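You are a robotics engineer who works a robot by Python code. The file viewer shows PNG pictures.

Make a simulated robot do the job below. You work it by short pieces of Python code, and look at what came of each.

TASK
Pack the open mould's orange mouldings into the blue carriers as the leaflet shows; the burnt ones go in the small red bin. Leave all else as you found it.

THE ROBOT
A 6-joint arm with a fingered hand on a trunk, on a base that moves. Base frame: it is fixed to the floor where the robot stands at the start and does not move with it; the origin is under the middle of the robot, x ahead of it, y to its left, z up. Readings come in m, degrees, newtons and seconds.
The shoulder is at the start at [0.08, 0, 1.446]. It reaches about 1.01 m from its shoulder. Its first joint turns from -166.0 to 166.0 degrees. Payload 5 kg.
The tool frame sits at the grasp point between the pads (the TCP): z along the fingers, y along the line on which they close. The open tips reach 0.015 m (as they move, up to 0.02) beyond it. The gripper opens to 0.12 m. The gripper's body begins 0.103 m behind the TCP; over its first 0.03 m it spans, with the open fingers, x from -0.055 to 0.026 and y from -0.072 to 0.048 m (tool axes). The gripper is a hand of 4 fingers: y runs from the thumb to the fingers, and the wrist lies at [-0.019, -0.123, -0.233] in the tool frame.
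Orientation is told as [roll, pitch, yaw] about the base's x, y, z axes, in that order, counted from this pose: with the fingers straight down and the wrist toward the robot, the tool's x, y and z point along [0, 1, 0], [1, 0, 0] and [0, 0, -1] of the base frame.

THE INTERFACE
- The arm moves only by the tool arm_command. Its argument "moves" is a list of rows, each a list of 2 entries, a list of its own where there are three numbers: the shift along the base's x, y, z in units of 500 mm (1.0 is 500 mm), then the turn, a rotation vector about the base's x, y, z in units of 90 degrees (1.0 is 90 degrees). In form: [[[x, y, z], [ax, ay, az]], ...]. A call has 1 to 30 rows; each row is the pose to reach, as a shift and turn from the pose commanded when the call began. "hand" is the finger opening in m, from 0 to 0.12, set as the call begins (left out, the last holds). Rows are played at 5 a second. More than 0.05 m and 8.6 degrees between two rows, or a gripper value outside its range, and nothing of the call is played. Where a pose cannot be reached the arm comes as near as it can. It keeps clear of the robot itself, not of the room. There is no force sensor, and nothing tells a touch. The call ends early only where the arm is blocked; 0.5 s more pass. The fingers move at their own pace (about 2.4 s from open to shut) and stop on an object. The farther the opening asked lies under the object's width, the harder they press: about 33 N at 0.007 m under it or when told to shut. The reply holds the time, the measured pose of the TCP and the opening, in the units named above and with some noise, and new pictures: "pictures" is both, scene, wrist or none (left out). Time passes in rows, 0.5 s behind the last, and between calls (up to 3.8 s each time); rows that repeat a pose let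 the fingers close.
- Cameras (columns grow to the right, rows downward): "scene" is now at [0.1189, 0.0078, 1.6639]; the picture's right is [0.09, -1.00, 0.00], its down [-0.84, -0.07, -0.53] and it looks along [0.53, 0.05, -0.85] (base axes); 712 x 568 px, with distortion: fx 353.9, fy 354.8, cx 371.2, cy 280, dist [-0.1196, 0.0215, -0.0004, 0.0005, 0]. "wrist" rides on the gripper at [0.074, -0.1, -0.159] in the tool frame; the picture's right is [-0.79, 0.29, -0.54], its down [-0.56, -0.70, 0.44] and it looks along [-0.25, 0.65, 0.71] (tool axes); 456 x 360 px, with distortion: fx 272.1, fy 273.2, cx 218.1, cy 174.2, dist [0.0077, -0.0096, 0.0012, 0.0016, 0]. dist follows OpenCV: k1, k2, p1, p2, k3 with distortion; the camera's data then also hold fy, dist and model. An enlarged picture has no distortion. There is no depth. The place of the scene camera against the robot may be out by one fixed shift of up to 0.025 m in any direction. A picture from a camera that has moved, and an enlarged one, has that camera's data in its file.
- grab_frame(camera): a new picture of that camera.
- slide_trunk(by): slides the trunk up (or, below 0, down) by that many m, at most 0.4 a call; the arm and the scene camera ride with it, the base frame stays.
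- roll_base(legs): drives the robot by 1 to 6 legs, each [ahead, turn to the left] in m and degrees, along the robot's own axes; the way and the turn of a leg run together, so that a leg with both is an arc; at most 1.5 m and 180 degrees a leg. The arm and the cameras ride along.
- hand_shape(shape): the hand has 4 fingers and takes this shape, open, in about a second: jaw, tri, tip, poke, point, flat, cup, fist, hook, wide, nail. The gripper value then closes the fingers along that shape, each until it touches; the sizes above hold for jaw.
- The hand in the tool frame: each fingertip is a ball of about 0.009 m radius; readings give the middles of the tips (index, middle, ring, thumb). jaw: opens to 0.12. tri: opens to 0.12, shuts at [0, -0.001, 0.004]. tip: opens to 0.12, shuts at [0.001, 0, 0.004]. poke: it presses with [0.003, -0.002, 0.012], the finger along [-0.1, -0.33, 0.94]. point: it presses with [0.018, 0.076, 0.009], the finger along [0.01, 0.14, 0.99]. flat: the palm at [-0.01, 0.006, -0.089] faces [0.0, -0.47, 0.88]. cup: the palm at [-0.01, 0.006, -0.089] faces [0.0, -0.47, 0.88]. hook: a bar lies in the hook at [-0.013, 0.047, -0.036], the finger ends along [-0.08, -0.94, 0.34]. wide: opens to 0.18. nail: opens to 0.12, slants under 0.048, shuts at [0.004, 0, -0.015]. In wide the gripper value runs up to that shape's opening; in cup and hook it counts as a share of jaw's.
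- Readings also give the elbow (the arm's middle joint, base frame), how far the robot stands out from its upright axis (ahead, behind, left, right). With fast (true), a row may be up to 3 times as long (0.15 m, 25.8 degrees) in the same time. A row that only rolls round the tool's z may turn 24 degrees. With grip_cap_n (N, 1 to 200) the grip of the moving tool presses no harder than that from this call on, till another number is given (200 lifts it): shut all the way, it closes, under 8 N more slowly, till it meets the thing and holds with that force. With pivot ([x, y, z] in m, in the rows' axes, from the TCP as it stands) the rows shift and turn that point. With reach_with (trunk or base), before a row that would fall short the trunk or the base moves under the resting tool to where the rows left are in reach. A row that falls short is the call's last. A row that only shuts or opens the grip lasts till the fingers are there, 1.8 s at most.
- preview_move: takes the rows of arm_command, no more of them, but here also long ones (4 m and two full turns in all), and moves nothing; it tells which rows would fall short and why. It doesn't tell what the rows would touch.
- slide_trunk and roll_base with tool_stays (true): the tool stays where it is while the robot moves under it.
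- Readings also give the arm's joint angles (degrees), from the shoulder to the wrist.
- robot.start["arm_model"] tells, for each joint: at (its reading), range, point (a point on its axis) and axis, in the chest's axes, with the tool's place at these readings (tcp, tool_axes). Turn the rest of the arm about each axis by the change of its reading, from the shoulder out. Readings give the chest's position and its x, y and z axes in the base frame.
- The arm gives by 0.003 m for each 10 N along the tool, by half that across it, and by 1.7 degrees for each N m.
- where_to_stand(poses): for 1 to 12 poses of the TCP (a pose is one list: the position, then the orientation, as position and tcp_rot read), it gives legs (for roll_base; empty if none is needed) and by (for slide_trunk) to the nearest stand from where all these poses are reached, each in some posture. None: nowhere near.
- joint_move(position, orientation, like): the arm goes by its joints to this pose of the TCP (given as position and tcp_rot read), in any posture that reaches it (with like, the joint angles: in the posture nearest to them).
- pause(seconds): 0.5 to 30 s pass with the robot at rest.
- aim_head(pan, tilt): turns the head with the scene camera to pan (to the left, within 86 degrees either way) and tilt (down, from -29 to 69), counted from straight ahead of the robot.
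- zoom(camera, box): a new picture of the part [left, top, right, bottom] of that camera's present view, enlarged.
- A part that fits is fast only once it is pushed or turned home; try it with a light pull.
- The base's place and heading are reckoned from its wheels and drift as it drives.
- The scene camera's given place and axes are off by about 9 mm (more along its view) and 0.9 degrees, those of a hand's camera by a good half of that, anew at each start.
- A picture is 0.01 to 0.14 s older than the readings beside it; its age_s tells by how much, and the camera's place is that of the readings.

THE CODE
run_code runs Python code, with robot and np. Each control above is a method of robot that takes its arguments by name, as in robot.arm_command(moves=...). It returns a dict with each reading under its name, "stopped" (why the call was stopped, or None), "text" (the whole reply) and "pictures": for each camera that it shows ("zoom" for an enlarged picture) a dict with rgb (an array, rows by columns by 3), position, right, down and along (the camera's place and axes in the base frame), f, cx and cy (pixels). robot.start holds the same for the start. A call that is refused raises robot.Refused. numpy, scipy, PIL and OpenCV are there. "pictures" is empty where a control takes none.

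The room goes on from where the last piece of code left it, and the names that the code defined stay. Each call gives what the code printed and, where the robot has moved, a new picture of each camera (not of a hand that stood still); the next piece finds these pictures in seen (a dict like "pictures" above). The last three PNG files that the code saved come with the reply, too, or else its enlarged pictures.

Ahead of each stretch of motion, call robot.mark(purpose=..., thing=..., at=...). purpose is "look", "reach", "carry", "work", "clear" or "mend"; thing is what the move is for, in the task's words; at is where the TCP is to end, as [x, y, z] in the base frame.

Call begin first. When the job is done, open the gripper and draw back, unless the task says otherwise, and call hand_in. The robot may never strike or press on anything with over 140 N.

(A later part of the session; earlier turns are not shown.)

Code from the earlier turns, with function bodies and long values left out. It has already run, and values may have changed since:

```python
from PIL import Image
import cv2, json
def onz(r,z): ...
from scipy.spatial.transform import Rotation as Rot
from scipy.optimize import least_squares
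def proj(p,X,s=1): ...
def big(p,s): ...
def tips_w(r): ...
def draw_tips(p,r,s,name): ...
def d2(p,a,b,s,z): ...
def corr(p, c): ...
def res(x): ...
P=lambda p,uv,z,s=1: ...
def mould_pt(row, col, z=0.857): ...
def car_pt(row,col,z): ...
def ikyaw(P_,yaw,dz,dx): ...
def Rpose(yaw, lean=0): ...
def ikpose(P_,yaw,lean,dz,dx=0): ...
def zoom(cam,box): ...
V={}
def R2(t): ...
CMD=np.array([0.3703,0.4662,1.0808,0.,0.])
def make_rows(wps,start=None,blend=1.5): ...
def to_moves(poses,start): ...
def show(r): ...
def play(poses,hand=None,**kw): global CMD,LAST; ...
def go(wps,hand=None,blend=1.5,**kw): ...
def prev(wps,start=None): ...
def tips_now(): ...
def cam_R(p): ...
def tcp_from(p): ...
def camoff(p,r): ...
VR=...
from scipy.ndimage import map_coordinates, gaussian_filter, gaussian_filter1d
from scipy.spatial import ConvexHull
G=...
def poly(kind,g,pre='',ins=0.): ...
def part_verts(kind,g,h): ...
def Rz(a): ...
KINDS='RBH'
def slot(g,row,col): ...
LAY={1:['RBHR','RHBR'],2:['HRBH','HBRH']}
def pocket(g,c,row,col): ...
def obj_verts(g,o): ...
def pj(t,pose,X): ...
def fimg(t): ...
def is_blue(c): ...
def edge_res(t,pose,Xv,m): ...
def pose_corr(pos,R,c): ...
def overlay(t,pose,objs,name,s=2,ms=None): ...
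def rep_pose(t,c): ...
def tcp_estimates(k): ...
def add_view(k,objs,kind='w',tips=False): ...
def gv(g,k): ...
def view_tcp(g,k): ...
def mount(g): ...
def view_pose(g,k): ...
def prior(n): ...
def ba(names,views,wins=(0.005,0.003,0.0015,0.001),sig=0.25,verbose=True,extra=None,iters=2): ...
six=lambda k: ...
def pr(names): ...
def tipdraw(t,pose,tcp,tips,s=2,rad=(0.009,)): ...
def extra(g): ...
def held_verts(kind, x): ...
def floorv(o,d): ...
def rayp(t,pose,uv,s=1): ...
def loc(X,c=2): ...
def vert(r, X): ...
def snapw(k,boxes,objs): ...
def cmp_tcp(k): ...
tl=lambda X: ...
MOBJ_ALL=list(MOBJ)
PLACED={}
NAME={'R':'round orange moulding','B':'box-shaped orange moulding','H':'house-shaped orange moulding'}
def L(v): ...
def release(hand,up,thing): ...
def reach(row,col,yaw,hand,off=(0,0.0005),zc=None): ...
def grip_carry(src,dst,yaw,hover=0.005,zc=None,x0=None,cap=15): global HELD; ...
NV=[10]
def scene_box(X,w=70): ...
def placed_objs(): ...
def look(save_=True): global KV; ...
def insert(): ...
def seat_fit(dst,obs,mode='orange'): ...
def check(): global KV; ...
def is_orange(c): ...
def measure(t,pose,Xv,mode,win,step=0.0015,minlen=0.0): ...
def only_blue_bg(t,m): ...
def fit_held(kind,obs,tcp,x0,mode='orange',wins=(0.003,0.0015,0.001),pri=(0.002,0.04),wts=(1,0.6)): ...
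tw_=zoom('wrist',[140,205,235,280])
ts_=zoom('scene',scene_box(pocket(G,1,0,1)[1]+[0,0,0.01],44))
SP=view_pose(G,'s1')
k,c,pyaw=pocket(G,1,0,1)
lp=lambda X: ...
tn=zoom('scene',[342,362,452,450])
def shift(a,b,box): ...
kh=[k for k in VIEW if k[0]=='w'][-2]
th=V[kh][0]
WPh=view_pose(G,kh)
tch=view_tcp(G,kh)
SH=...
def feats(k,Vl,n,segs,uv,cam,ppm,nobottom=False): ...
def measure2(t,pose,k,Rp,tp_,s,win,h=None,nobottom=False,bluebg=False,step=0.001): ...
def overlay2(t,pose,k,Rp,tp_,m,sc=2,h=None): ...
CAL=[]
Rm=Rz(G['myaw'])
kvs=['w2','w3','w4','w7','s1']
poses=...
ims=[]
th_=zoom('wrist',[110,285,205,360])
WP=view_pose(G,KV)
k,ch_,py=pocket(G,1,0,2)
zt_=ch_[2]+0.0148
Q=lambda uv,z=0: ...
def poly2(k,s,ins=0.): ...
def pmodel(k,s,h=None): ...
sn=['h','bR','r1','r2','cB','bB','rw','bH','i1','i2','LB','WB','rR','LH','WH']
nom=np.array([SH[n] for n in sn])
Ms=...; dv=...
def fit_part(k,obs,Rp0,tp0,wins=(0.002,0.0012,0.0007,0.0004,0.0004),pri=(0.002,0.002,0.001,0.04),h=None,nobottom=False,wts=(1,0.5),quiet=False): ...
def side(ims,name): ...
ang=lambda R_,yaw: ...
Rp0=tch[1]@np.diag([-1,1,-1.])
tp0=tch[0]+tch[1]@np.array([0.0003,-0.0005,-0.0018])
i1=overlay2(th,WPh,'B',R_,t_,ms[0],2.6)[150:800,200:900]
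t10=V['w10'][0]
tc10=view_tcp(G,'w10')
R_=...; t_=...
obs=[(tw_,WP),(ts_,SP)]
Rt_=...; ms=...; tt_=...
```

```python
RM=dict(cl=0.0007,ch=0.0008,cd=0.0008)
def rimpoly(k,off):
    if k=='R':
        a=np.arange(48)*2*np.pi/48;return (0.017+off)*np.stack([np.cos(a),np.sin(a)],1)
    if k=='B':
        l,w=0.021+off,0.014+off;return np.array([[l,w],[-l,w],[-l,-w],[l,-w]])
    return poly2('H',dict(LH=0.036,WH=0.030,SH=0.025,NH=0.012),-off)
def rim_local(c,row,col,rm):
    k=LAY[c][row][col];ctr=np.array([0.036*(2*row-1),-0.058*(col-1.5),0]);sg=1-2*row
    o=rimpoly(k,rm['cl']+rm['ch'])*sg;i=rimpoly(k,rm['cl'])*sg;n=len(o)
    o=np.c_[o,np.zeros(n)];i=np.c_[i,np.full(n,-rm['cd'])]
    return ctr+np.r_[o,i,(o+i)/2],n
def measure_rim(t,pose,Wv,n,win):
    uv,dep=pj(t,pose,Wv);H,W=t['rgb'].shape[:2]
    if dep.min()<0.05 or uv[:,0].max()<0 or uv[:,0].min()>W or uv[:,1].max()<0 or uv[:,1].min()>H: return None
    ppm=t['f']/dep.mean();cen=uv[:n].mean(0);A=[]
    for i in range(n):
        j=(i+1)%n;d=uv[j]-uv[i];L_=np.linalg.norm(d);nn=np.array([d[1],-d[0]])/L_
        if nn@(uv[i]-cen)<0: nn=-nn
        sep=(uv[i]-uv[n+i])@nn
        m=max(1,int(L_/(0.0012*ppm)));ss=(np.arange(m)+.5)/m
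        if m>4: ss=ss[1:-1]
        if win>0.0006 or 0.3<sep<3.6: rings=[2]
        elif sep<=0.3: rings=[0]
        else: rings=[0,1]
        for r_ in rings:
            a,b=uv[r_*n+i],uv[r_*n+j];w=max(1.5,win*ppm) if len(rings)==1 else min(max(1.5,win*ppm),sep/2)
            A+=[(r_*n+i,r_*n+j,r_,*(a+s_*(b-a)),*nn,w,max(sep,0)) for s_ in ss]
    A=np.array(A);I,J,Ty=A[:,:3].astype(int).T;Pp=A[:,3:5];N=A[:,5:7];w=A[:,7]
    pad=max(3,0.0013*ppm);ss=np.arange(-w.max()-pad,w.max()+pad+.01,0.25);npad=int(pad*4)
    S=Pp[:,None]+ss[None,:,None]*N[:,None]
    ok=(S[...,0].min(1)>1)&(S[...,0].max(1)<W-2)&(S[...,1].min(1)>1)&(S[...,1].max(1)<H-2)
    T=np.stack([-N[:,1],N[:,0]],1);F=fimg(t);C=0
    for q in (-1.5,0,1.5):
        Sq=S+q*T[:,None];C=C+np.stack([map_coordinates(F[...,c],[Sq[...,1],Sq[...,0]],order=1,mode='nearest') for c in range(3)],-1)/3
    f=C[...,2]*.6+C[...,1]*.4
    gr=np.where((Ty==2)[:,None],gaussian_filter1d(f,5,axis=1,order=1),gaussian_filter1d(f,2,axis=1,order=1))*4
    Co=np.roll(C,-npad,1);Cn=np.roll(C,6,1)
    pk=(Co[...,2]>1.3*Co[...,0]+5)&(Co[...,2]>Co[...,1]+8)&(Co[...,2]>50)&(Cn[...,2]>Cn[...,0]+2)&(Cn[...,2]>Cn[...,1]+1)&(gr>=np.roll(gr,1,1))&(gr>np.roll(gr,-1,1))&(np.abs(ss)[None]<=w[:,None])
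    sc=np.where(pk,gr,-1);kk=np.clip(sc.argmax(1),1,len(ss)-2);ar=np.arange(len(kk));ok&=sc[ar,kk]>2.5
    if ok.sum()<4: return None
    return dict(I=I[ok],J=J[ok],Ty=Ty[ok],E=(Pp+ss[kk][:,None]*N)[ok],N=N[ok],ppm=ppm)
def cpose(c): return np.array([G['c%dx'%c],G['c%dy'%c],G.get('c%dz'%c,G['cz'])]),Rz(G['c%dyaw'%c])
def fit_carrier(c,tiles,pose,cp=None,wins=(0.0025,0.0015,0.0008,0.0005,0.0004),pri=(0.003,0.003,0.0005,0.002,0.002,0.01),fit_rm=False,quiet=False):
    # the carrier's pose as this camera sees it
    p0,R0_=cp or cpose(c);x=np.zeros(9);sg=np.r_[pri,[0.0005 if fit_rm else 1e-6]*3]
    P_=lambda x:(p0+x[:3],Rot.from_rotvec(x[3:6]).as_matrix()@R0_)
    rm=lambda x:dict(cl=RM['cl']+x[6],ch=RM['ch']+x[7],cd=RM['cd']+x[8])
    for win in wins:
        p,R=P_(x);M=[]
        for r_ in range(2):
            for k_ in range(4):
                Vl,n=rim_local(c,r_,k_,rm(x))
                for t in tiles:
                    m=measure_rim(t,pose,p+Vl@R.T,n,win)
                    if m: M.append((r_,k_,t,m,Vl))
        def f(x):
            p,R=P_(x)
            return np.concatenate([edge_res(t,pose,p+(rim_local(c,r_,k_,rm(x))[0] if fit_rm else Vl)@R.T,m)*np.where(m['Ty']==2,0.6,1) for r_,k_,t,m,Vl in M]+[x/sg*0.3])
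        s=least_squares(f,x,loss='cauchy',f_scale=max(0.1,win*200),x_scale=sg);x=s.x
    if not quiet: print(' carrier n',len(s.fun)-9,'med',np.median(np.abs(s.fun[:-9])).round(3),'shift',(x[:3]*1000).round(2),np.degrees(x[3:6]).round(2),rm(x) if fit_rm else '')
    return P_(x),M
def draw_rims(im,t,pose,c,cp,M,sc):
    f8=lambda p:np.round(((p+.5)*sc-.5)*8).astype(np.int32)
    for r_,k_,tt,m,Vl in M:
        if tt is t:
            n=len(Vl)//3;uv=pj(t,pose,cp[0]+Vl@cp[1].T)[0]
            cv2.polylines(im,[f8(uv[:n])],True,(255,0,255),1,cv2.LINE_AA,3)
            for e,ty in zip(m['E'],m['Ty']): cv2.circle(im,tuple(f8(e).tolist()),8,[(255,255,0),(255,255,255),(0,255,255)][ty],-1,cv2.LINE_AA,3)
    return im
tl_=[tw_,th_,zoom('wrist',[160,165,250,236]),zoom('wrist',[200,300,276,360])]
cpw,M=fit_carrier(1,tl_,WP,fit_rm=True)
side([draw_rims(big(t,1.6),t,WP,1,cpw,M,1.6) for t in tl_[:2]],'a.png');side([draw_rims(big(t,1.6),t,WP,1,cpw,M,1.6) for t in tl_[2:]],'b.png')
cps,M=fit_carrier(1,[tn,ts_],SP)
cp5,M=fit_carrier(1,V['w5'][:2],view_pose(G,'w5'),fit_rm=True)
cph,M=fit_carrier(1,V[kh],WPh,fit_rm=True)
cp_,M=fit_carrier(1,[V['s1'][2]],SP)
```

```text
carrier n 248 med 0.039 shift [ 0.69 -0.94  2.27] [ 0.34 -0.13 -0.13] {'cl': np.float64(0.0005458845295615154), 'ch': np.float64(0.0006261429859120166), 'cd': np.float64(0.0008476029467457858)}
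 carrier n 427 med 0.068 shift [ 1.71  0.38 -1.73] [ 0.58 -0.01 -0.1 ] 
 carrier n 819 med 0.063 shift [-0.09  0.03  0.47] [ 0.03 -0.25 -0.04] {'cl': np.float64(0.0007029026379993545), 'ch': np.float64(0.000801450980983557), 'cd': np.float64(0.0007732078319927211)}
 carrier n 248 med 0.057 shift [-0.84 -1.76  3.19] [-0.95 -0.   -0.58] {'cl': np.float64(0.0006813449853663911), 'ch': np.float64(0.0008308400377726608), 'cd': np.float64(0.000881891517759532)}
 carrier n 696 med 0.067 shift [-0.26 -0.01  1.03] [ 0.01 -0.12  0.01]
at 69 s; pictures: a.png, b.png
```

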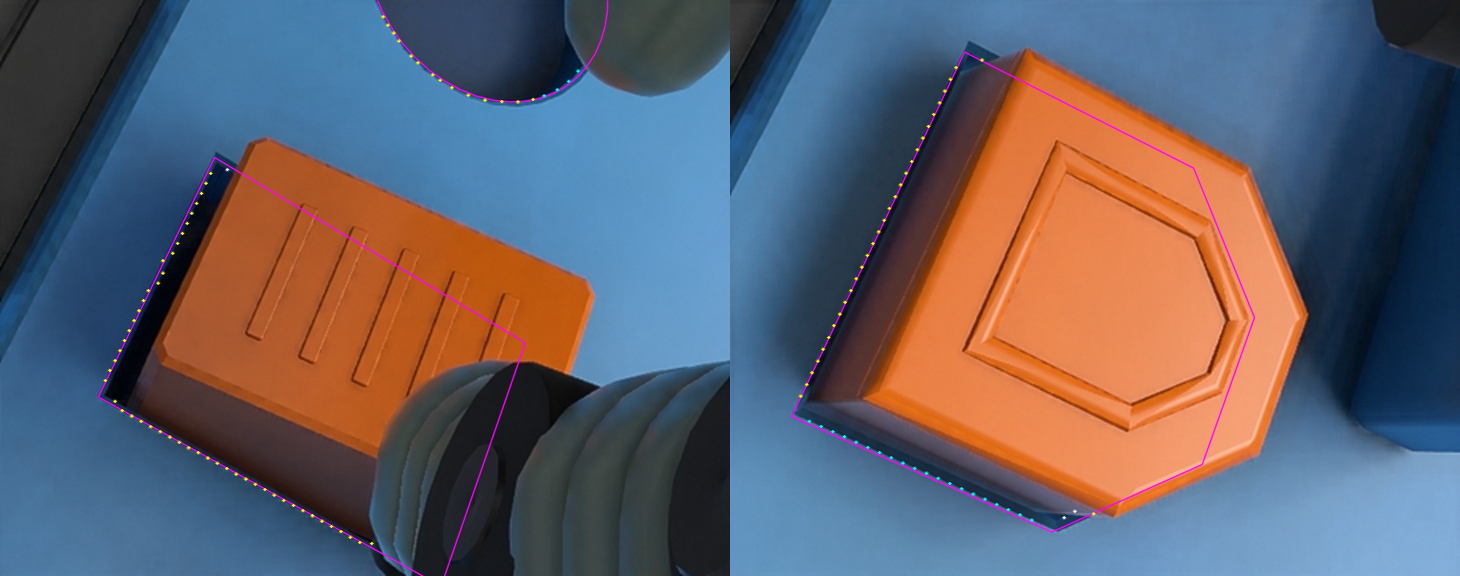

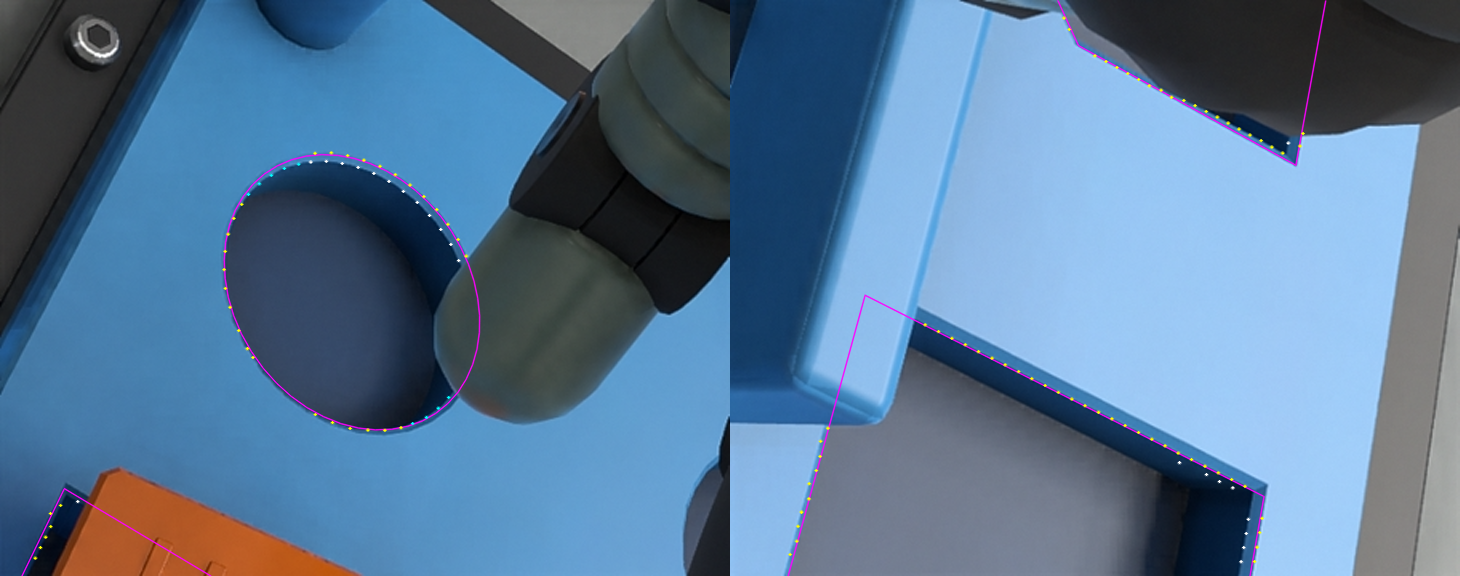

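```python
def irls(fun,x,sg,scale,sig=0.3,iters=3):
    # fun: edge residuals in mm; sg: prior sd about 0; sig: effective sd of one edge point
    for _ in range(iters):
        r0=fun(x);J=np.stack([(fun(x+np.eye(len(x))[j]*1e-6)-r0)/1e-6 for j in range(len(x))],1)
        w=1/(1+(r0/scale)**2)**2/sig**2
        A=J.T@(J*w[:,None])+np.diag(1/sg**2);x=x+np.linalg.solve(A,-J.T@(w*r0)-x/sg**2)
    irls.cov=np.linalg.inv(A)
    return x,fun(x)
def measure_rim(t,pose,Wv,n,win):
    uv,dep=pj(t,pose,Wv);H,W=t['rgb'].shape[:2]
    if dep.min()<0.05 or uv[:,0].max()<0 or uv[:,0].min()>W or uv[:,1].max()<0 or uv[:,1].min()>H: return None
    ppm=t['f']/dep.mean();cen=uv[:n].mean(0);A=[]
    for i in range(n):
        j=(i+1)%n;d=uv[j]-uv[i];L_=np.linalg.norm(d);nn=np.array([d[1],-d[0]])/L_
        if nn@(uv[i]-cen)<0: nn=-nn
        m=max(1,int(L_/(0.0012*ppm)));ss=(np.arange(m)+.5)/m
        if m>4: ss=ss[1:-1]
        for s_ in ss:
            sep=((1-s_)*(uv[i]-uv[n+i])+s_*(uv[j]-uv[n+j]))@nn;r_=2 if sep>0 else 0
            a,b=uv[r_*n+i],uv[r_*n+j];A.append((r_*n+i,r_*n+j,r_,*(a+s_*(b-a)),*nn,max(sep,0)))
    A=np.array(A);I,J,Ty=A[:,:3].astype(int).T;Pp=A[:,3:5];N=A[:,5:7];sep=A[:,7];w=max(1.5,win*ppm)
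    pad=max(3,0.0012*ppm);ss=np.arange(-w-pad,w+pad+.01,0.25);npad=int(pad*4)
    S=Pp[:,None]+ss[None,:,None]*N[:,None]
    ok=(S[...,0].min(1)>1)&(S[...,0].max(1)<W-2)&(S[...,1].min(1)>1)&(S[...,1].max(1)<H-2)
    T=np.stack([-N[:,1],N[:,0]],1);F=fimg(t);C=0
    for q in (-2,-1,0,1,2):
        Sq=S+q*T[:,None];C=C+np.stack([map_coordinates(F[...,c],[Sq[...,1],Sq[...,0]],order=1,mode='nearest') for c in range(3)],-1)/5
    g=np.linalg.norm(gaussian_filter1d(C,2,axis=1,order=1),axis=-1)*4;g=g*(gaussian_filter1d(C[...,2],2,axis=1,order=1)>0)
    idx=np.arange(len(ss))[None];rows=np.repeat(np.arange(len(sep))[:,None],len(ss),1);h=np.sqrt(g+1)
    go_=map_coordinates(h,[rows,idx+sep[:,None]*2],order=1,mode='nearest');gi=map_coordinates(h,[rows,idx-sep[:,None]*2],order=1,mode='nearest');sc=go_*gi
    Co=np.roll(C,-npad,1);Cn=np.roll(C,int(npad*.7),1)
    pk=(Co[...,2]>1.3*Co[...,0]+5)&(Co[...,2]>Co[...,1]+8)&(Co[...,2]>50)&(Cn[...,2]>Cn[...,0]+3)&(Cn[...,2]>Cn[...,1]+2)&(Cn[...,2]<Co[...,2]-15)&(sc>=np.roll(sc,1,1))&(sc>np.roll(sc,-1,1))&(np.abs(ss)[None]<=w)
    sc=np.where(pk,sc,-1);kk=sc.argmax(1);ar=np.arange(len(kk));ok&=sc[ar,kk]>5
    if ok.sum()<4: return None
    return dict(I=I[ok],J=J[ok],Ty=Ty[ok],E=(Pp+ss[kk][:,None]*N)[ok],N=N[ok],ppm=ppm)
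def fit_carrier(c,tiles,pose,cp=None,wins=(0.0025,0.0015,0.001,0.0007),pri=(0.003,0.003,0.0005,0.0015,0.0015,0.01),fit_rm=False,quiet=False):
    p0,R0_=cp or cpose(c);x=np.zeros(7);sg=np.r_[pri,[0.0005 if fit_rm else 1e-7]]
    P_=lambda x:(p0+x[:3],Rot.from_rotvec(x[3:6]).as_matrix()@R0_)
    rm=lambda x:dict(RM,cl=RM['cl']+x[6])
    for win in wins:
        p,R=P_(x);M=[]
        for r_ in range(2):
            for k_ in range(4):
                Vl,n=rim_local(c,r_,k_,rm(x))
                for t in tiles:
                    m=measure_rim(t,pose,p+Vl@R.T,n,win)
                    if m: M.append((r_,k_,t,m,Vl))
        def f(x):
            p,R=P_(x)
            return np.concatenate([edge_res(t,pose,p+(rim_local(c,r_,k_,rm(x))[0] if fit_rm else Vl)@R.T,m) for r_,k_,t,m,Vl in M])
        x,rr=irls(f,x,sg,max(0.2,win*400),sig=0.6)
    if not quiet: print(' carrier n',len(rr),'med',np.median(np.abs(rr)).round(3),'shift',(x[:3]*1000).round(2),np.degrees(x[3:6]).round(2),'sd',(np.sqrt(np.diag(irls.cov))[:3]*1000).round(2),round(rm(x)['cl']*1000,2) if fit_rm else '')
    return P_(x),M
def fit_part(k,obs,Rp0,tp0,wins=(0.002,0.0012,0.0007,0.0004,0.0004),pri=(0.002,0.002,0.0008,0.04),h=None,nobottom=False,wts=(1,0.5),quiet=False):
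    x=np.zeros(6);Vl=pmodel(k,SH,h)[0]
    P_=lambda x:(Rot.from_rotvec(x[3:]).as_matrix()@Rp0,tp0+x[:3])
    sg=np.r_[pri[:3],[pri[3]]*3]
    if k=='R': sg[5]=1e-4
    for win in wins:
        ms=[measure2(t,ps_,k,*P_(x),SH,win,h,nobottom,bluebg=(t['rgb'].shape[1]>500)) for t,ps_ in obs]
        def f(x):
            R_,t_=P_(x);Wv=t_+Vl@R_.T
            return np.concatenate([w*edge_res(t,ps_,Wv,m)*np.where((m['Ty']>0)&(win>0.001),0.2,1) for (t,ps_),m,w in zip(obs,ms,wts) if m])
        x,rr=irls(f,x,sg,max(0.12,win*400),sig=0.2)
    if not quiet: print(' part n',[np.bincount(m['Ty'],minlength=3).tolist() if m else 0 for m in ms],'med',np.median(np.abs(rr)).round(3),'sd',(np.sqrt(np.diag(irls.cov))[:3]*1000).round(2))
    return (*P_(x),ms)
cpw,M=fit_carrier(1,tl_,WP,fit_rm=True)
side([draw_rims(big(t,1.6),t,WP,1,cpw,M,1.6) for t in tl_[:2]],'a.png');side([draw_rims(big(t,1.6),t,WP,1,cpw,M,1.6) for t in tl_[2:]],'b.png')
cps,M=fit_carrier(1,[tn,ts_],SP)
cp5,M=fit_carrier(1,V['w5'][:2],view_pose(G,'w5'),fit_rm=True)
cph,M=fit_carrier(1,V[kh],WPh,fit_rm=True)
cp_,M=fit_carrier(1,[V['s1'][2]],SP)
```

```text
carrier n 253 med 0.051 shift [1.2  0.06 0.98] [ 0.04  0.01 -0.1 ] sd [0.11 0.11 0.23] 0.8
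 carrier n 399 med 0.126 shift [ 1.15  0.35 -0.15] [ 0.01 -0.01 -0.21] sd [0.19 0.08 0.44] 
 carrier n 828 med 0.051 shift [-0.35 -0.03  1.09] [-0.01  0.03 -0.04] sd [0.06 0.04 0.14] 0.79
 carrier n 244 med 0.079 shift [-0.31 -0.38  0.62] [ 0.02  0.02 -0.31] sd [0.16 0.24 0.3 ] 0.75
 carrier n 695 med 0.103 shift [-0.08 -0.08  0.69] [-0.02 -0.06  0.02] sd [0.16 0.04 0.37]
at 69 s; pictures: a.png, b.png
```

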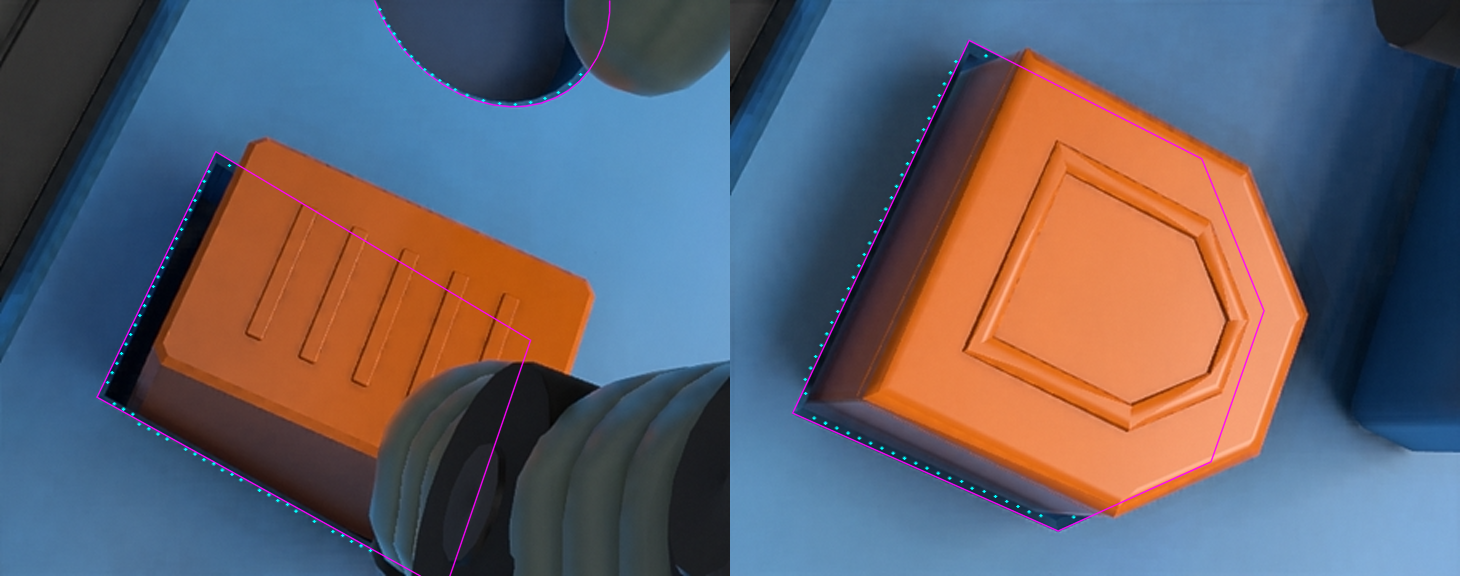

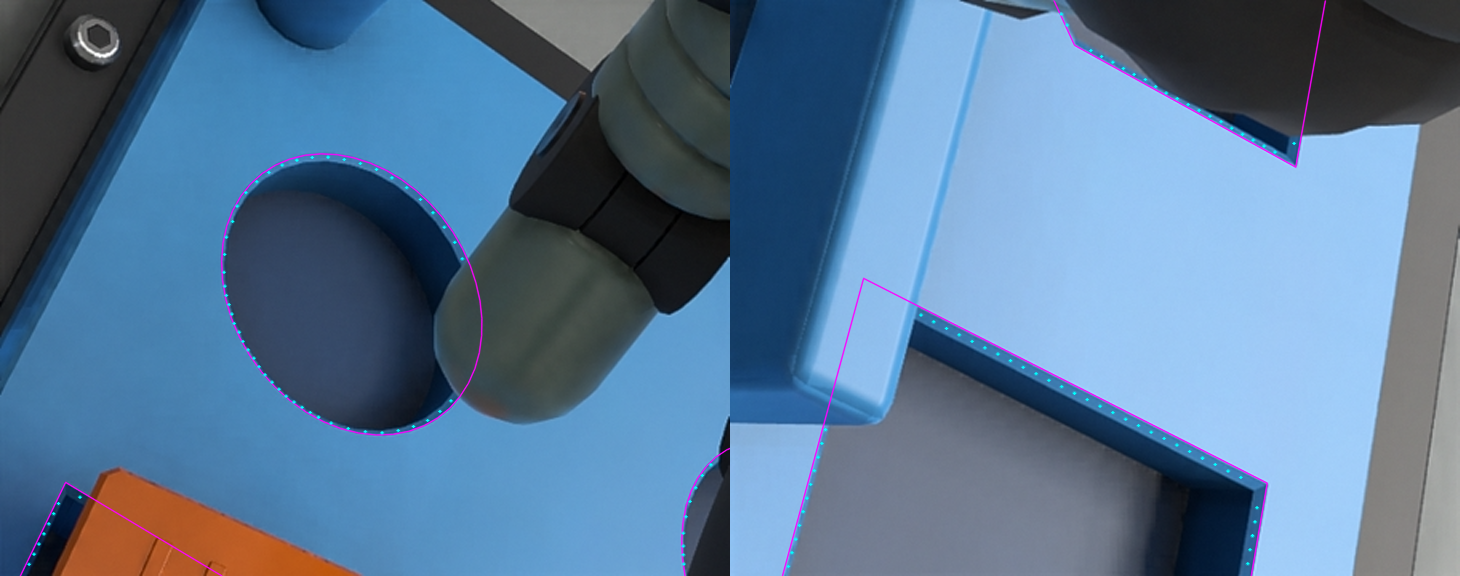

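```python
RM['cl']=0.0008
G['cz']=0.8146;G['c1x']+=0.0012;G['c1y']+=0.0001;G['c1yaw']-=0.15
ZTOP=0.8688;XH=np.array([0.0001,0.0,-0.0023])
HANDMASK=np.array([[456,130],[320,90],[290,110],[250,150],[215,205],[245,235],[190,255],[190,290],[240,310],[300,300],[375,255],[420,360],[456,360]],np.int32)
def wrist_full(pose): return dict(position=pose[0],right=pose[1][:,0],down=pose[1][:,1],along=pose[1][:,2],f=272.1,fy=273.2,cx=218.1,cy=174.2,dist=[0.0077,-0.0096,0.0012,0.0016,0])
def box_about(uv,minw=80,mar=8):
    lo,hi=uv.min(0)-mar,uv.max(0)+mar;w=min(300,max(minw,hi[0]-lo[0],(hi[1]-lo[1])*456/360));h=w*360/456;c_=(lo+hi)/2
    x0=np.clip(c_[0]-w/2,0,456-w);y0=np.clip(c_[1]-h/2,0,360-h);return [x0,y0,x0+w,y0+h]
def snap_carrier(c,first,skip=None,nmax=5):
    global KV
    KV='w%d'%NV[0];NV[0]+=1
    V[KV]=[zoom('wrist',first)];VR[KV]=(LAST,CMD.copy());add_view(KV,[]);pose=view_pose(G,KV);cam=wrist_full(pose);p,R=cpose(c);cand=[]
    for r_ in range(2):
        for k_ in range(4):
            if (r_,k_)==skip: continue
            Vl,n=rim_local(c,r_,k_,RM);X=p+Vl[:n]@R.T;dep=(X-pose[0])@pose[1][:,2]
            if dep.min()<0.06: continue
            uv=proj(cam,X);vis=np.array([0<u[0]<456 and 0<u[1]<360 and cv2.pointPolygonTest(HANDMASK,(float(u[0]),float(u[1])),False)<0 for u in uv])
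            if vis.mean()>0.3: cand.append((-vis.mean()/dep.mean(),box_about(np.clip(uv,0,[456,360]))))
    for _,b in sorted(cand)[:nmax]: V[KV].append(zoom('wrist',b))
    return pose,view_tcp(G,KV)
def look2(use_scene=True,fit_h=False):
    c,row,col=HELD['dst'];k=HELD['k']
    pose,tcp=snap_carrier(c,[160,186,260,265],(row,col))
    cp,M=fit_carrier(c,V[KV],pose)
    pc=cp[0]+cp[1]@np.array([0.036*(2*row-1),-0.058*(col-1.5),0]);Rk=cp[1]@Rz(180*row)
    Rp0=tcp[1]@HELD['Rh'];tp0=tcp[0]+tcp[1]@HELD['th']
    R_,t_,ms=fit_part(k,[(V[KV][0],pose)],Rp0,tp0)
    HELD['Rh']=tcp[1].T@R_;HELD['th']=(t_-tcp[0])@tcp[1]
    bot=t_-SH['h']*R_[:,2];mid=bot+0.001*R_[:,2]
    dy=0 if k=='R' else (np.degrees(np.arctan2(Rk[1,0],Rk[0,0])-np.arctan2(R_[1,0],R_[0,0]))+90)%180-90
    HELD.update(top=t_,d=np.r_[pc[:2]-mid[:2],pc[2]-bot[2]],dy=dy,tcp=tcp,tilt=np.degrees(np.arccos(R_[:,2]@cp[1][:,2])),pc=pc,R=R_,cp=cp)
    print(' in hand',(HELD['th']*1000).round(2),'to pocket mm',(HELD['d']*1000).round(2),'yaw',round(dy,2),'tilt',ang(R_,np.degrees(np.arctan2(R_[1,0],R_[0,0])))[:2])
    im=draw_rims(overlay2(V[KV][0],pose,k,R_,t_,ms[0],1.6),V[KV][0],pose,c,cp,M,1.6);ims=[im]
    if len(V[KV])>1:
        sm=[draw_rims(big(t,0.8),t,pose,c,cp,M,0.8) for t in V[KV][1:5]];sm+=[np.zeros_like(sm[0])]*(4-len(sm))
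        ims.append(np.vstack([np.hstack(sm[:2]),np.hstack(sm[2:])]))
    side(ims,'a.png')
    if use_scene:
        ts=zoom('scene',scene_box(pc+[0,0,0.012],56));p0,_=cpose(c);sh=cp[0]-p0
        HELD['ts']=ts
        Image.fromarray(overlay2(ts,SP,k,R_,t_-[0,0,sh[2]],None,1.2)).save('b.png')
Rw=Rt_;yaw=G['c1yaw']+90;tg=tt_-0.0023*Rw[:,2]+Rpose(yaw)@np.array([0,0.0003,0])
robot.mark(purpose='mend',thing=NAME['B'],at=L(tg))
up=tg+0.018*Rw[:,2]
go([[*up,yaw,15,0.02],[*tg,yaw,15,0.008]])
play([CMD],hand=0.0,grip_cap_n=20)
k,c,pyaw=pocket(G,1,0,1);hv=c+[0,0,0.0233+0.005-0.0023]
go([[CMD[0],CMD[1],CMD[2]+0.004,yaw,14,0.004],[*hv,yaw,0,0.004]],blend=1)
HELD=dict(k='B',dst=(1,0,1),Rh=np.diag([-1,1,-1.]),th=XH.copy());PLACED.pop((1,0,1))
look2()
```

```text
t 70.1 pos [0.4912, -0.0245, 0.8325] rot [-15.2, 0.3, 100.5] err mm [-0.2 -0.7  1.6] w 0.0346 tips [0.001, 0.0248, 0.0049] [0.0002, -0.0269, 0.0041] q [21.1, 7.1, 0.0, 75.4, 38.2, -92.0, -128.5] chest [0.0003, 0.0003, 1.5443] 
t 71.4 pos [0.491, -0.0245, 0.8324] rot [-15.1, 0.3, 100.5] err mm [-0.4 -0.7  1.5] w 0.0251 tips [0.0012, 0.0211, 0.0036] [0.0001, -0.0194, 0.003] q [21.1, 7.1, 0.0, 75.5, 38.2, -92.0, -128.5] chest [0.0003, 0.0003, 1.5443] 
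t 72.7 pos [0.494, -0.0253, 0.8423] rot [0.0, 0.2, 100.2] err mm [ 0.6 -1.7  1.7] w 0.0252 tips [0.0012, 0.0211, 0.0036] [0.0001, -0.0194, 0.003] q [17.2, 15.4, 0.0, 66.4, 32.4, -99.3, -117.1] chest [-0.0001, 0.0003, 1.5443] 
 carrier n 197 med 0.05 shift [0.09 0.46 0.7 ] [ 0.01 -0.02 -0.03] sd [0.13 0.12 0.22] 
 part n [[82, 33, 60]] med 0.022 sd [0.06 0.13 0.18]
 in hand [ 0.66  1.16 -2.91] to pocket mm [ 1.19  0.39 -5.78] yaw -1.24 tilt [-1.14  0.62]
at 73 s; pictures: scene, wrist, a.png, b.png
```

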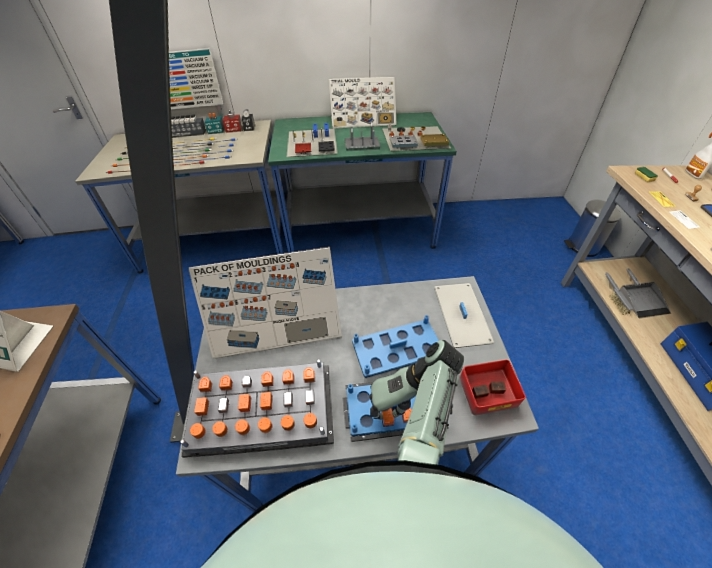

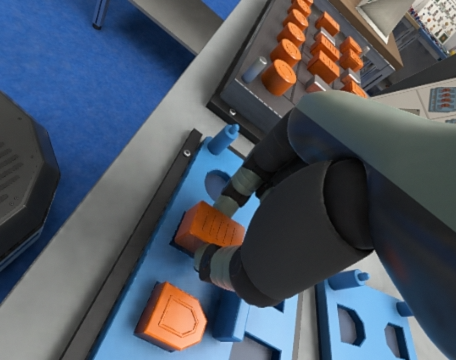

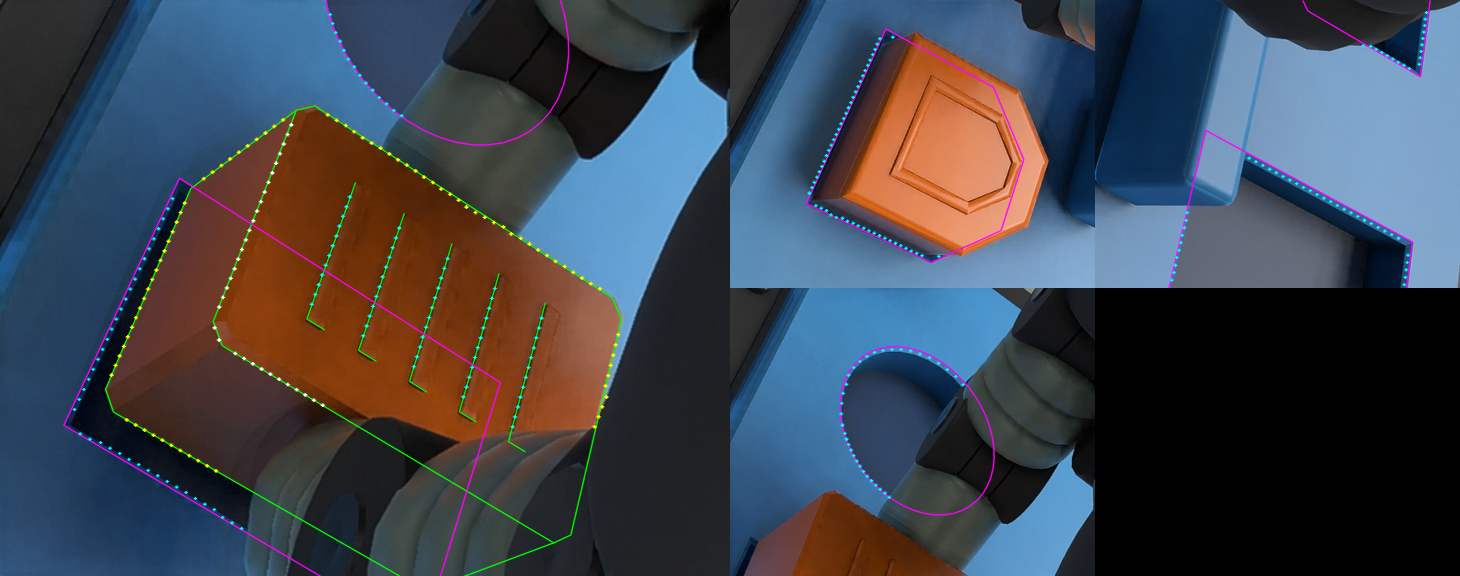

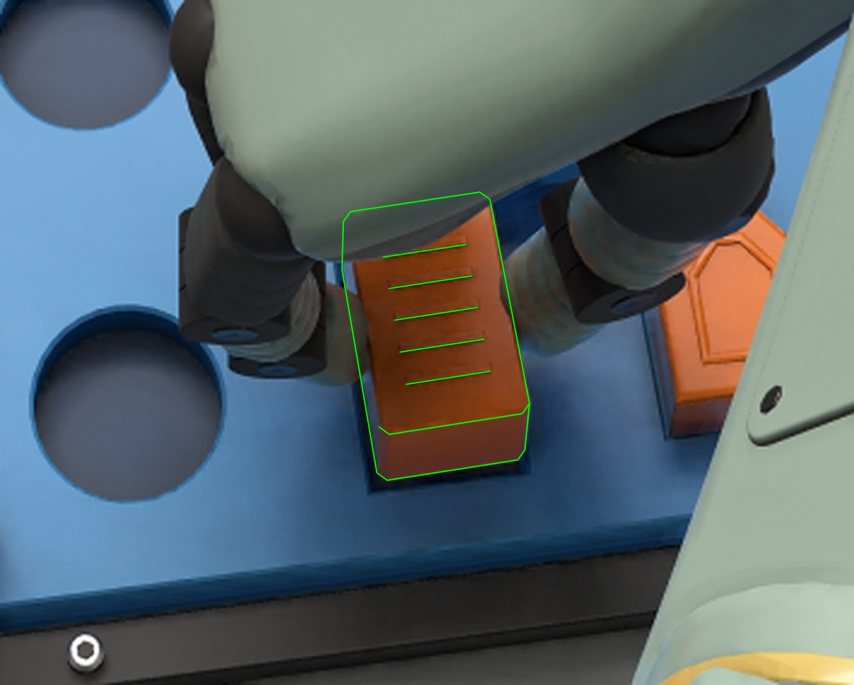

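```python
ts=HELD['ts'];tsb=zoom('scene',[342,362,452,450])
cps,Ms_=fit_carrier(1,[ts,tsb],SP,pri=(0.003,0.003,0.0001,0.0005,0.0005,0.01))
cp=HELD['cp'];pose=view_pose(G,KV)
# put the scene camera into the wrist's carrier frame
Rr=cp[1]@cps[1].T;SP2=(cp[0]+Rr@(SP[0]-cps[0]),Rr@SP[1])
for h in (0.0233,0.024):
    for ob,w in [([(V[KV][0],pose)],(1,)),([(V[KV][0],pose),(ts,SP2)],(1,1))]:
        R_,t_,ms=fit_part('B',ob,HELD['R'],HELD['top'],h=h,wts=w,wins=(0.0007,0.0005,0.0004))
        print(h,len(ob),((t_-h*R_[:,2]-HELD['pc'])@cp[1]*1000).round(2),ang(R_,G['c1yaw']))
Image.fromarray(draw_rims(overlay2(ts,SP2,'B',R_,t_,ms[1],2.5,h),ts,SP,1,cps,Ms_,2.5)[350:1100,500:1400]).save('a.png')
```

```text
carrier n 410 med 0.067 shift [-0.05  0.22 -0.01] [-0.    0.    0.11] sd [0.1  0.07 0.1 ] 
 part n [[82, 33, 60]] med 0.022 sd [0.06 0.13 0.18]
0.0233 1 [-1.28 -0.24  5.87] [-1.18  0.61  1.22]
 part n [[82, 34, 60], [45, 23, 63]] med 0.046 sd [0.03 0.04 0.07]
0.0233 2 [-1.17 -0.07  5.62] [-1.1   0.68  1.18]
 part n [[84, 33, 60]] med 0.027 sd [0.06 0.13 0.18]
0.024 1 [-0.87  0.4   4.5 ] [-0.67  0.3   1.14]
 part n [[84, 34, 60], [46, 23, 63]] med 0.052 sd [0.03 0.04 0.07]
0.024 2 [-1.   -0.06  4.93] [-1.1   0.3   1.13]
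at 73 s; pictures: a.png
```

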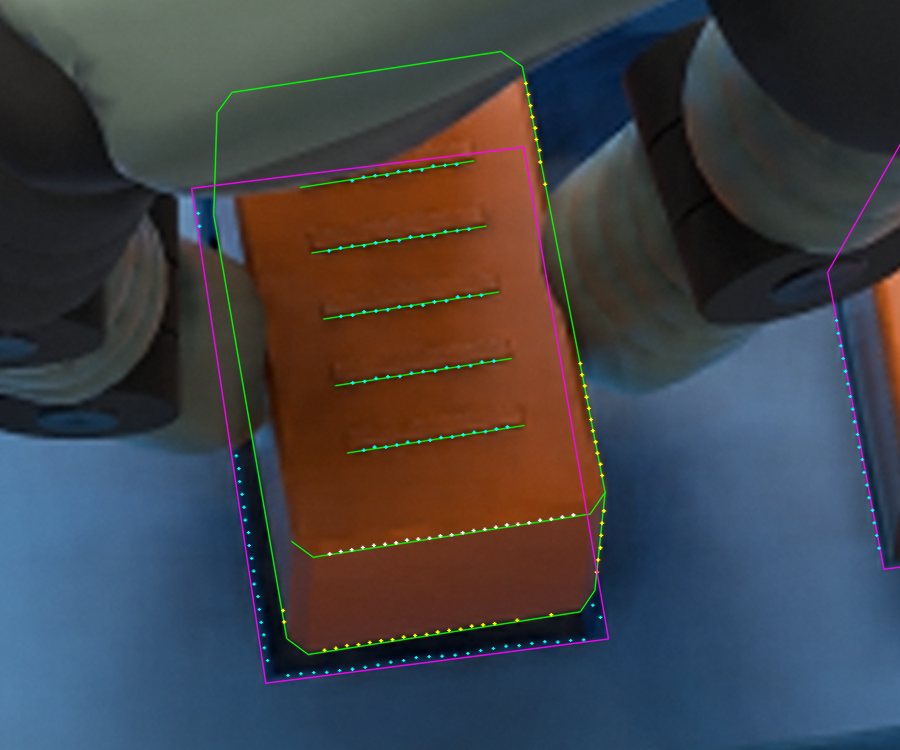

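```python
SH['h']=0.0234
def corrected():
    d=HELD['d'];assert np.hypot(*d[:2])<0.005 and abs(HELD['dy'])<6 and HELD['tilt']<5 and -0.012<d[2]<0
    e=HELD['tcp'][0]-HELD['top'];e=Rz(HELD['dy'])@e-e
    return CMD[:3]+[d[0]+e[0],d[1]+e[1],0],CMD[3]+HELD['dy']
def lower(gap=0.002):
    p,yaw=corrected();dz=HELD['d'][2]+gap
    play([[p[0],p[1],p[2]+dz*.5,yaw,0],[p[0],p[1],p[2]+dz,yaw,0]])
lower();look2()
```

```text
t 73.4 pos [0.4952, -0.0245, 0.8371] rot [0.2, 0.3, 99.3] err mm [ 0.6 -1.3  0.3] w 0.0252 tips [0.0012, 0.0211, 0.0036] [0.0001, -0.0194, 0.003] q [17.2, 15.5, 0.0, 65.5, 32.7, -98.1, -116.7] chest [0.0003, 0.0003, 1.5443] 
 carrier n 196 med 0.049 shift [-0.41  0.4   0.12] [ 0.   -0.02 -0.01] sd [0.12 0.12 0.21] 
 part n [[87, 33, 60]] med 0.022 sd [0.06 0.12 0.17]
 in hand [ 0.63  1.21 -2.84] to pocket mm [-0.83 -0.4  -1.89] yaw -0.18 tilt [-1.09  0.6 ]
at 73 s; pictures: scene, wrist, a.png, b.png
```

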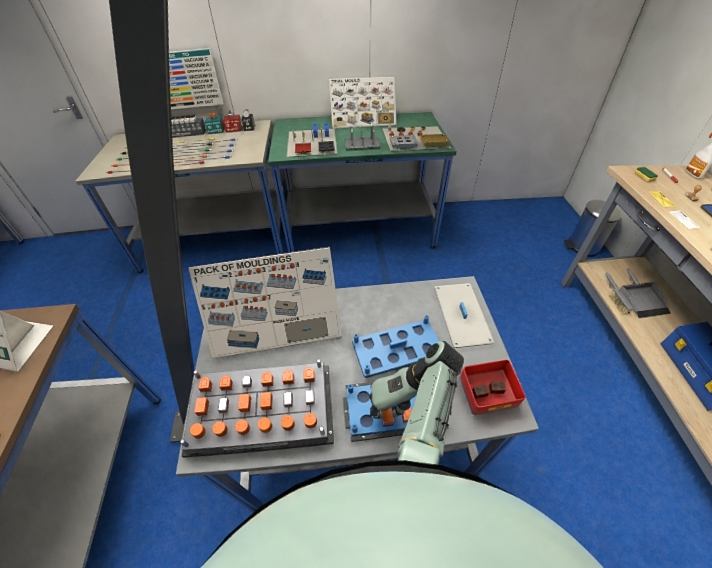

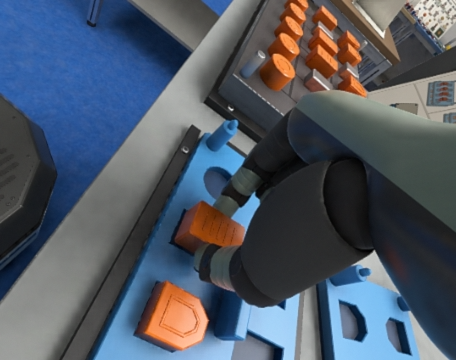

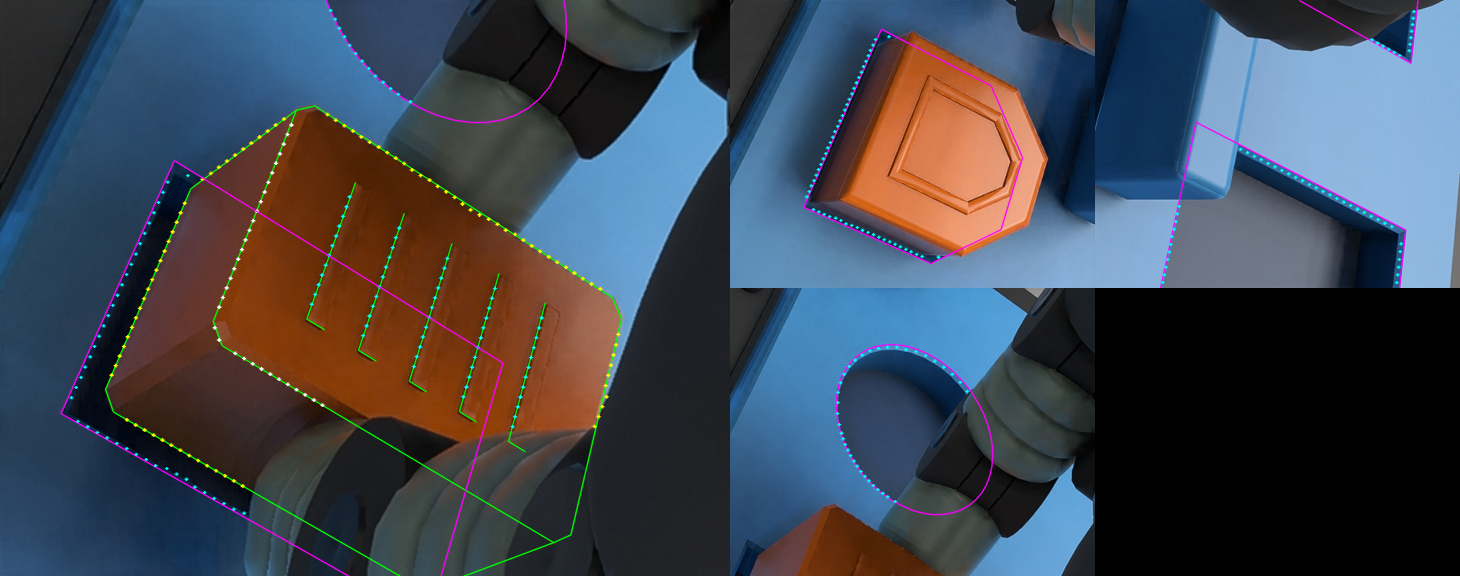

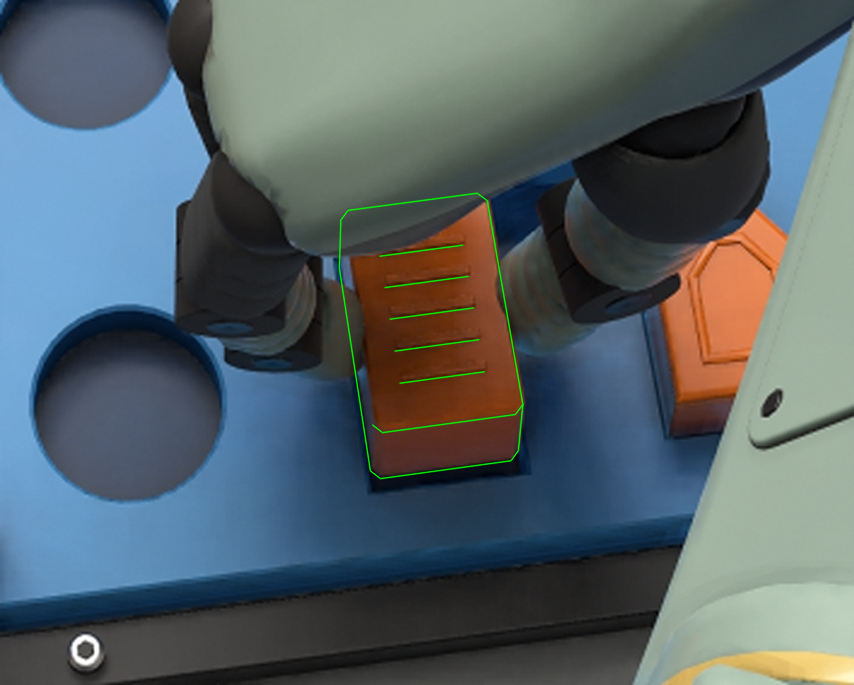

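```python
ERR=[]
def note_err():
    p0,_=cpose(HELD['dst'][0]);true=HELD['tcp'][0]-(HELD['cp'][0]-p0);E=tcp_estimates(KV)
    ERR.append((CMD.copy(),true));print(' true-cmd',((true-CMD[:3])*1000).round(2),{n:((e[0]-true)*1000).round(1).tolist() for n,e in E.items() if n!='cmd'})
note_err()
lower(0.0008);look2(False);note_err()
```

```text
true-cmd [ 0.64 -0.61  0.21] {'read': [-0.0, -0.7, 0.1], 'fk': [-0.1, 0.5, 0.6], 'cam': [-0.9, 1.2, -0.0]}
t 73.9 pos [0.4929, -0.0235, 0.8355] rot [0.1, 0.3, 99.3] err mm [-0.9  0.1 -0.2] w 0.0252 tips [0.0012, 0.0211, 0.0036] [0.0001, -0.0194, 0.003] q [17.3, 15.3, 0.0, 65.6, 32.7, -98.0, -116.9] chest [0.0003, 0.0004, 1.5443] 
 carrier n 192 med 0.045 shift [-0.87  0.22  0.26] [ 0.01 -0.01 -0.07] sd [0.13 0.12 0.21] 
 part n [[87, 35, 60]] med 0.02 sd [0.06 0.12 0.17]
 in hand [ 0.64  1.2  -2.85] to pocket mm [ 0.42 -0.48 -0.63] yaw -0.22 tilt [-1.11  0.54]
 true-cmd [ 0.22 -0.07  0.04] {'read': [-1.1, 0.2, -0.3], 'fk': [-0.1, 0.2, 0.8], 'cam': [-2.1, 0.5, 0.6]}
at 74 s; pictures: scene, wrist, a.png
```

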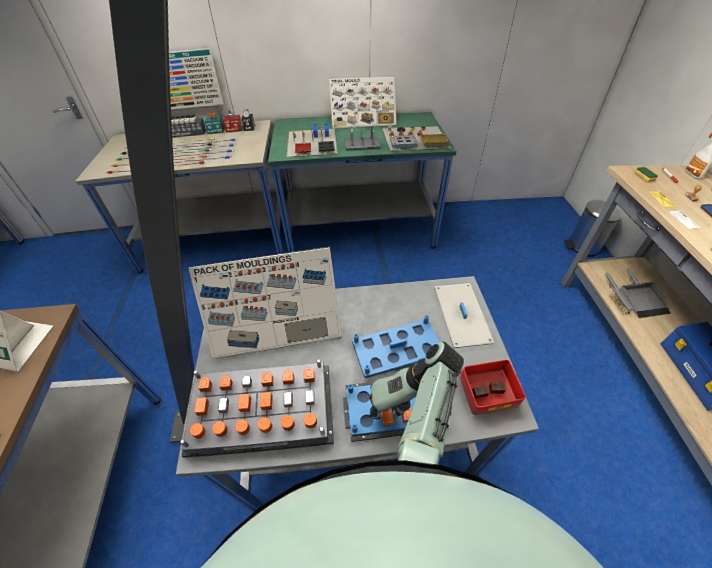

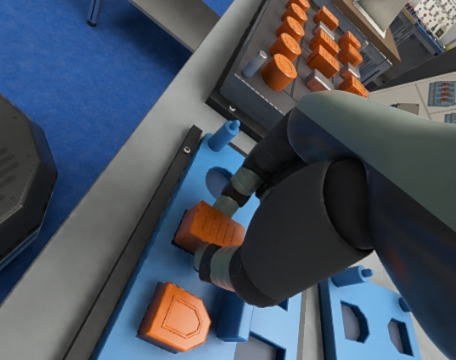

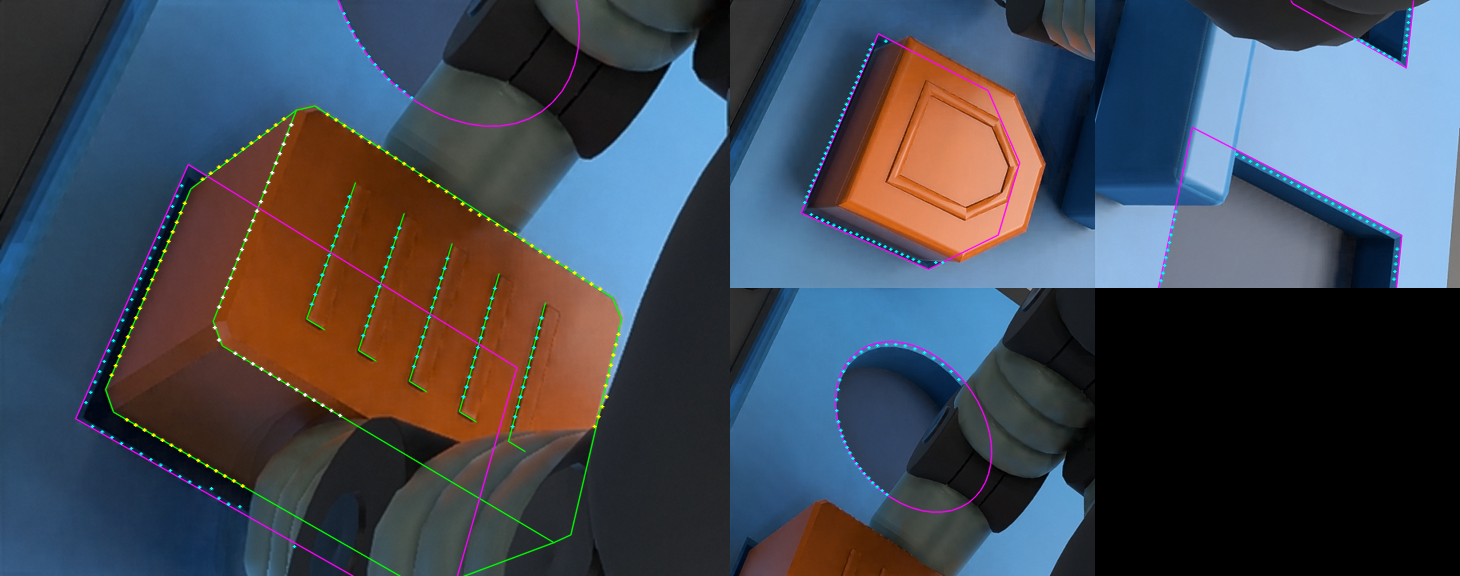

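```python
BIAS=np.array([0.0002,-0.0002]);LAM=0.6
def corrected():
    d=HELD['d'];assert np.hypot(*d[:2])<0.005 and abs(HELD['dy'])<6 and HELD['tilt']<5 and -0.012<d[2]<0.001
    e=HELD['tcp'][0]-HELD['top'];e=Rz(HELD['dy'])@e-e
    err=(ERR[-1][1]-ERR[-1][0][:3])[:2]-BIAS
    return CMD[:3]+np.r_[d[:2]+e[:2]+LAM*err,0],CMD[3]+HELD['dy']
def insert2():
    p,yaw=corrected();d=HELD['d'];tipz=max(LAST['fingertips'][0][2],LAST['fingertips'][3][2])
    dz=max(d[2]-0.0085,HELD['pc'][2]+0.0096+tipz-HELD['tcp'][0][2])
    zs=[min(0,d[2]+0.0015),min(0,d[2]+0.0002),d[2]-0.0012,d[2]-0.003,(d[2]-0.003+dz)/2,dz]
    if d[2]>-0.0012: zs=zs[1:]
    print(' bottom ends',round((dz-d[2])*1000,1),'mm from the rim')
    play([[p[0],p[1],p[2]+z,yaw,0] for z in zs])
def inside():
    t=zoom('wrist',[160,186,260,265]);k=HELD['k'];pose=mount(G)
    R_,t_,ms=fit_part(k,[(t,pose)],HELD['Rh'],HELD['th'],nobottom=True,h=0.016,pri=(0.001,0.001,0.001,0.06))
    dr=Rot.from_matrix(R_@HELD['Rh'].T).as_rotvec(degrees=True);dt=(t_-HELD['th'])*1000
    print(' change in hand mm',dt.round(2),'deg',dr.round(1))
    Image.fromarray(overlay2(t,pose,k,R_,t_,ms[0],1.6,0.016)).save('c.png')
    return np.abs(dr[:2]).max()<3 and dt[2]>-1.5
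insert2();print(inside())
```

```text
bottom ends -7.3 mm from the rim
t 75.2 pos [0.4941, -0.0242, 0.8291] rot [0.2, 0.1, 98.9] err mm [-0.1 -0.2  1.3] w 0.0254 tips [0.0012, 0.0211, 0.0036] [0.0001, -0.0194, 0.003] q [17.5, 15.8, 0.0, 63.7, 32.7, -96.7, -117.4] chest [0.0, 0.0004, 1.5444] 
 part n [[48, 34, 60]] med 0.024 sd [0.16 0.24 0.37]
 change in hand mm [0.14 0.06 0.16] deg [ 0.1 -0.4  0.6]
True
at 75 s; pictures: scene, wrist, c.png
```

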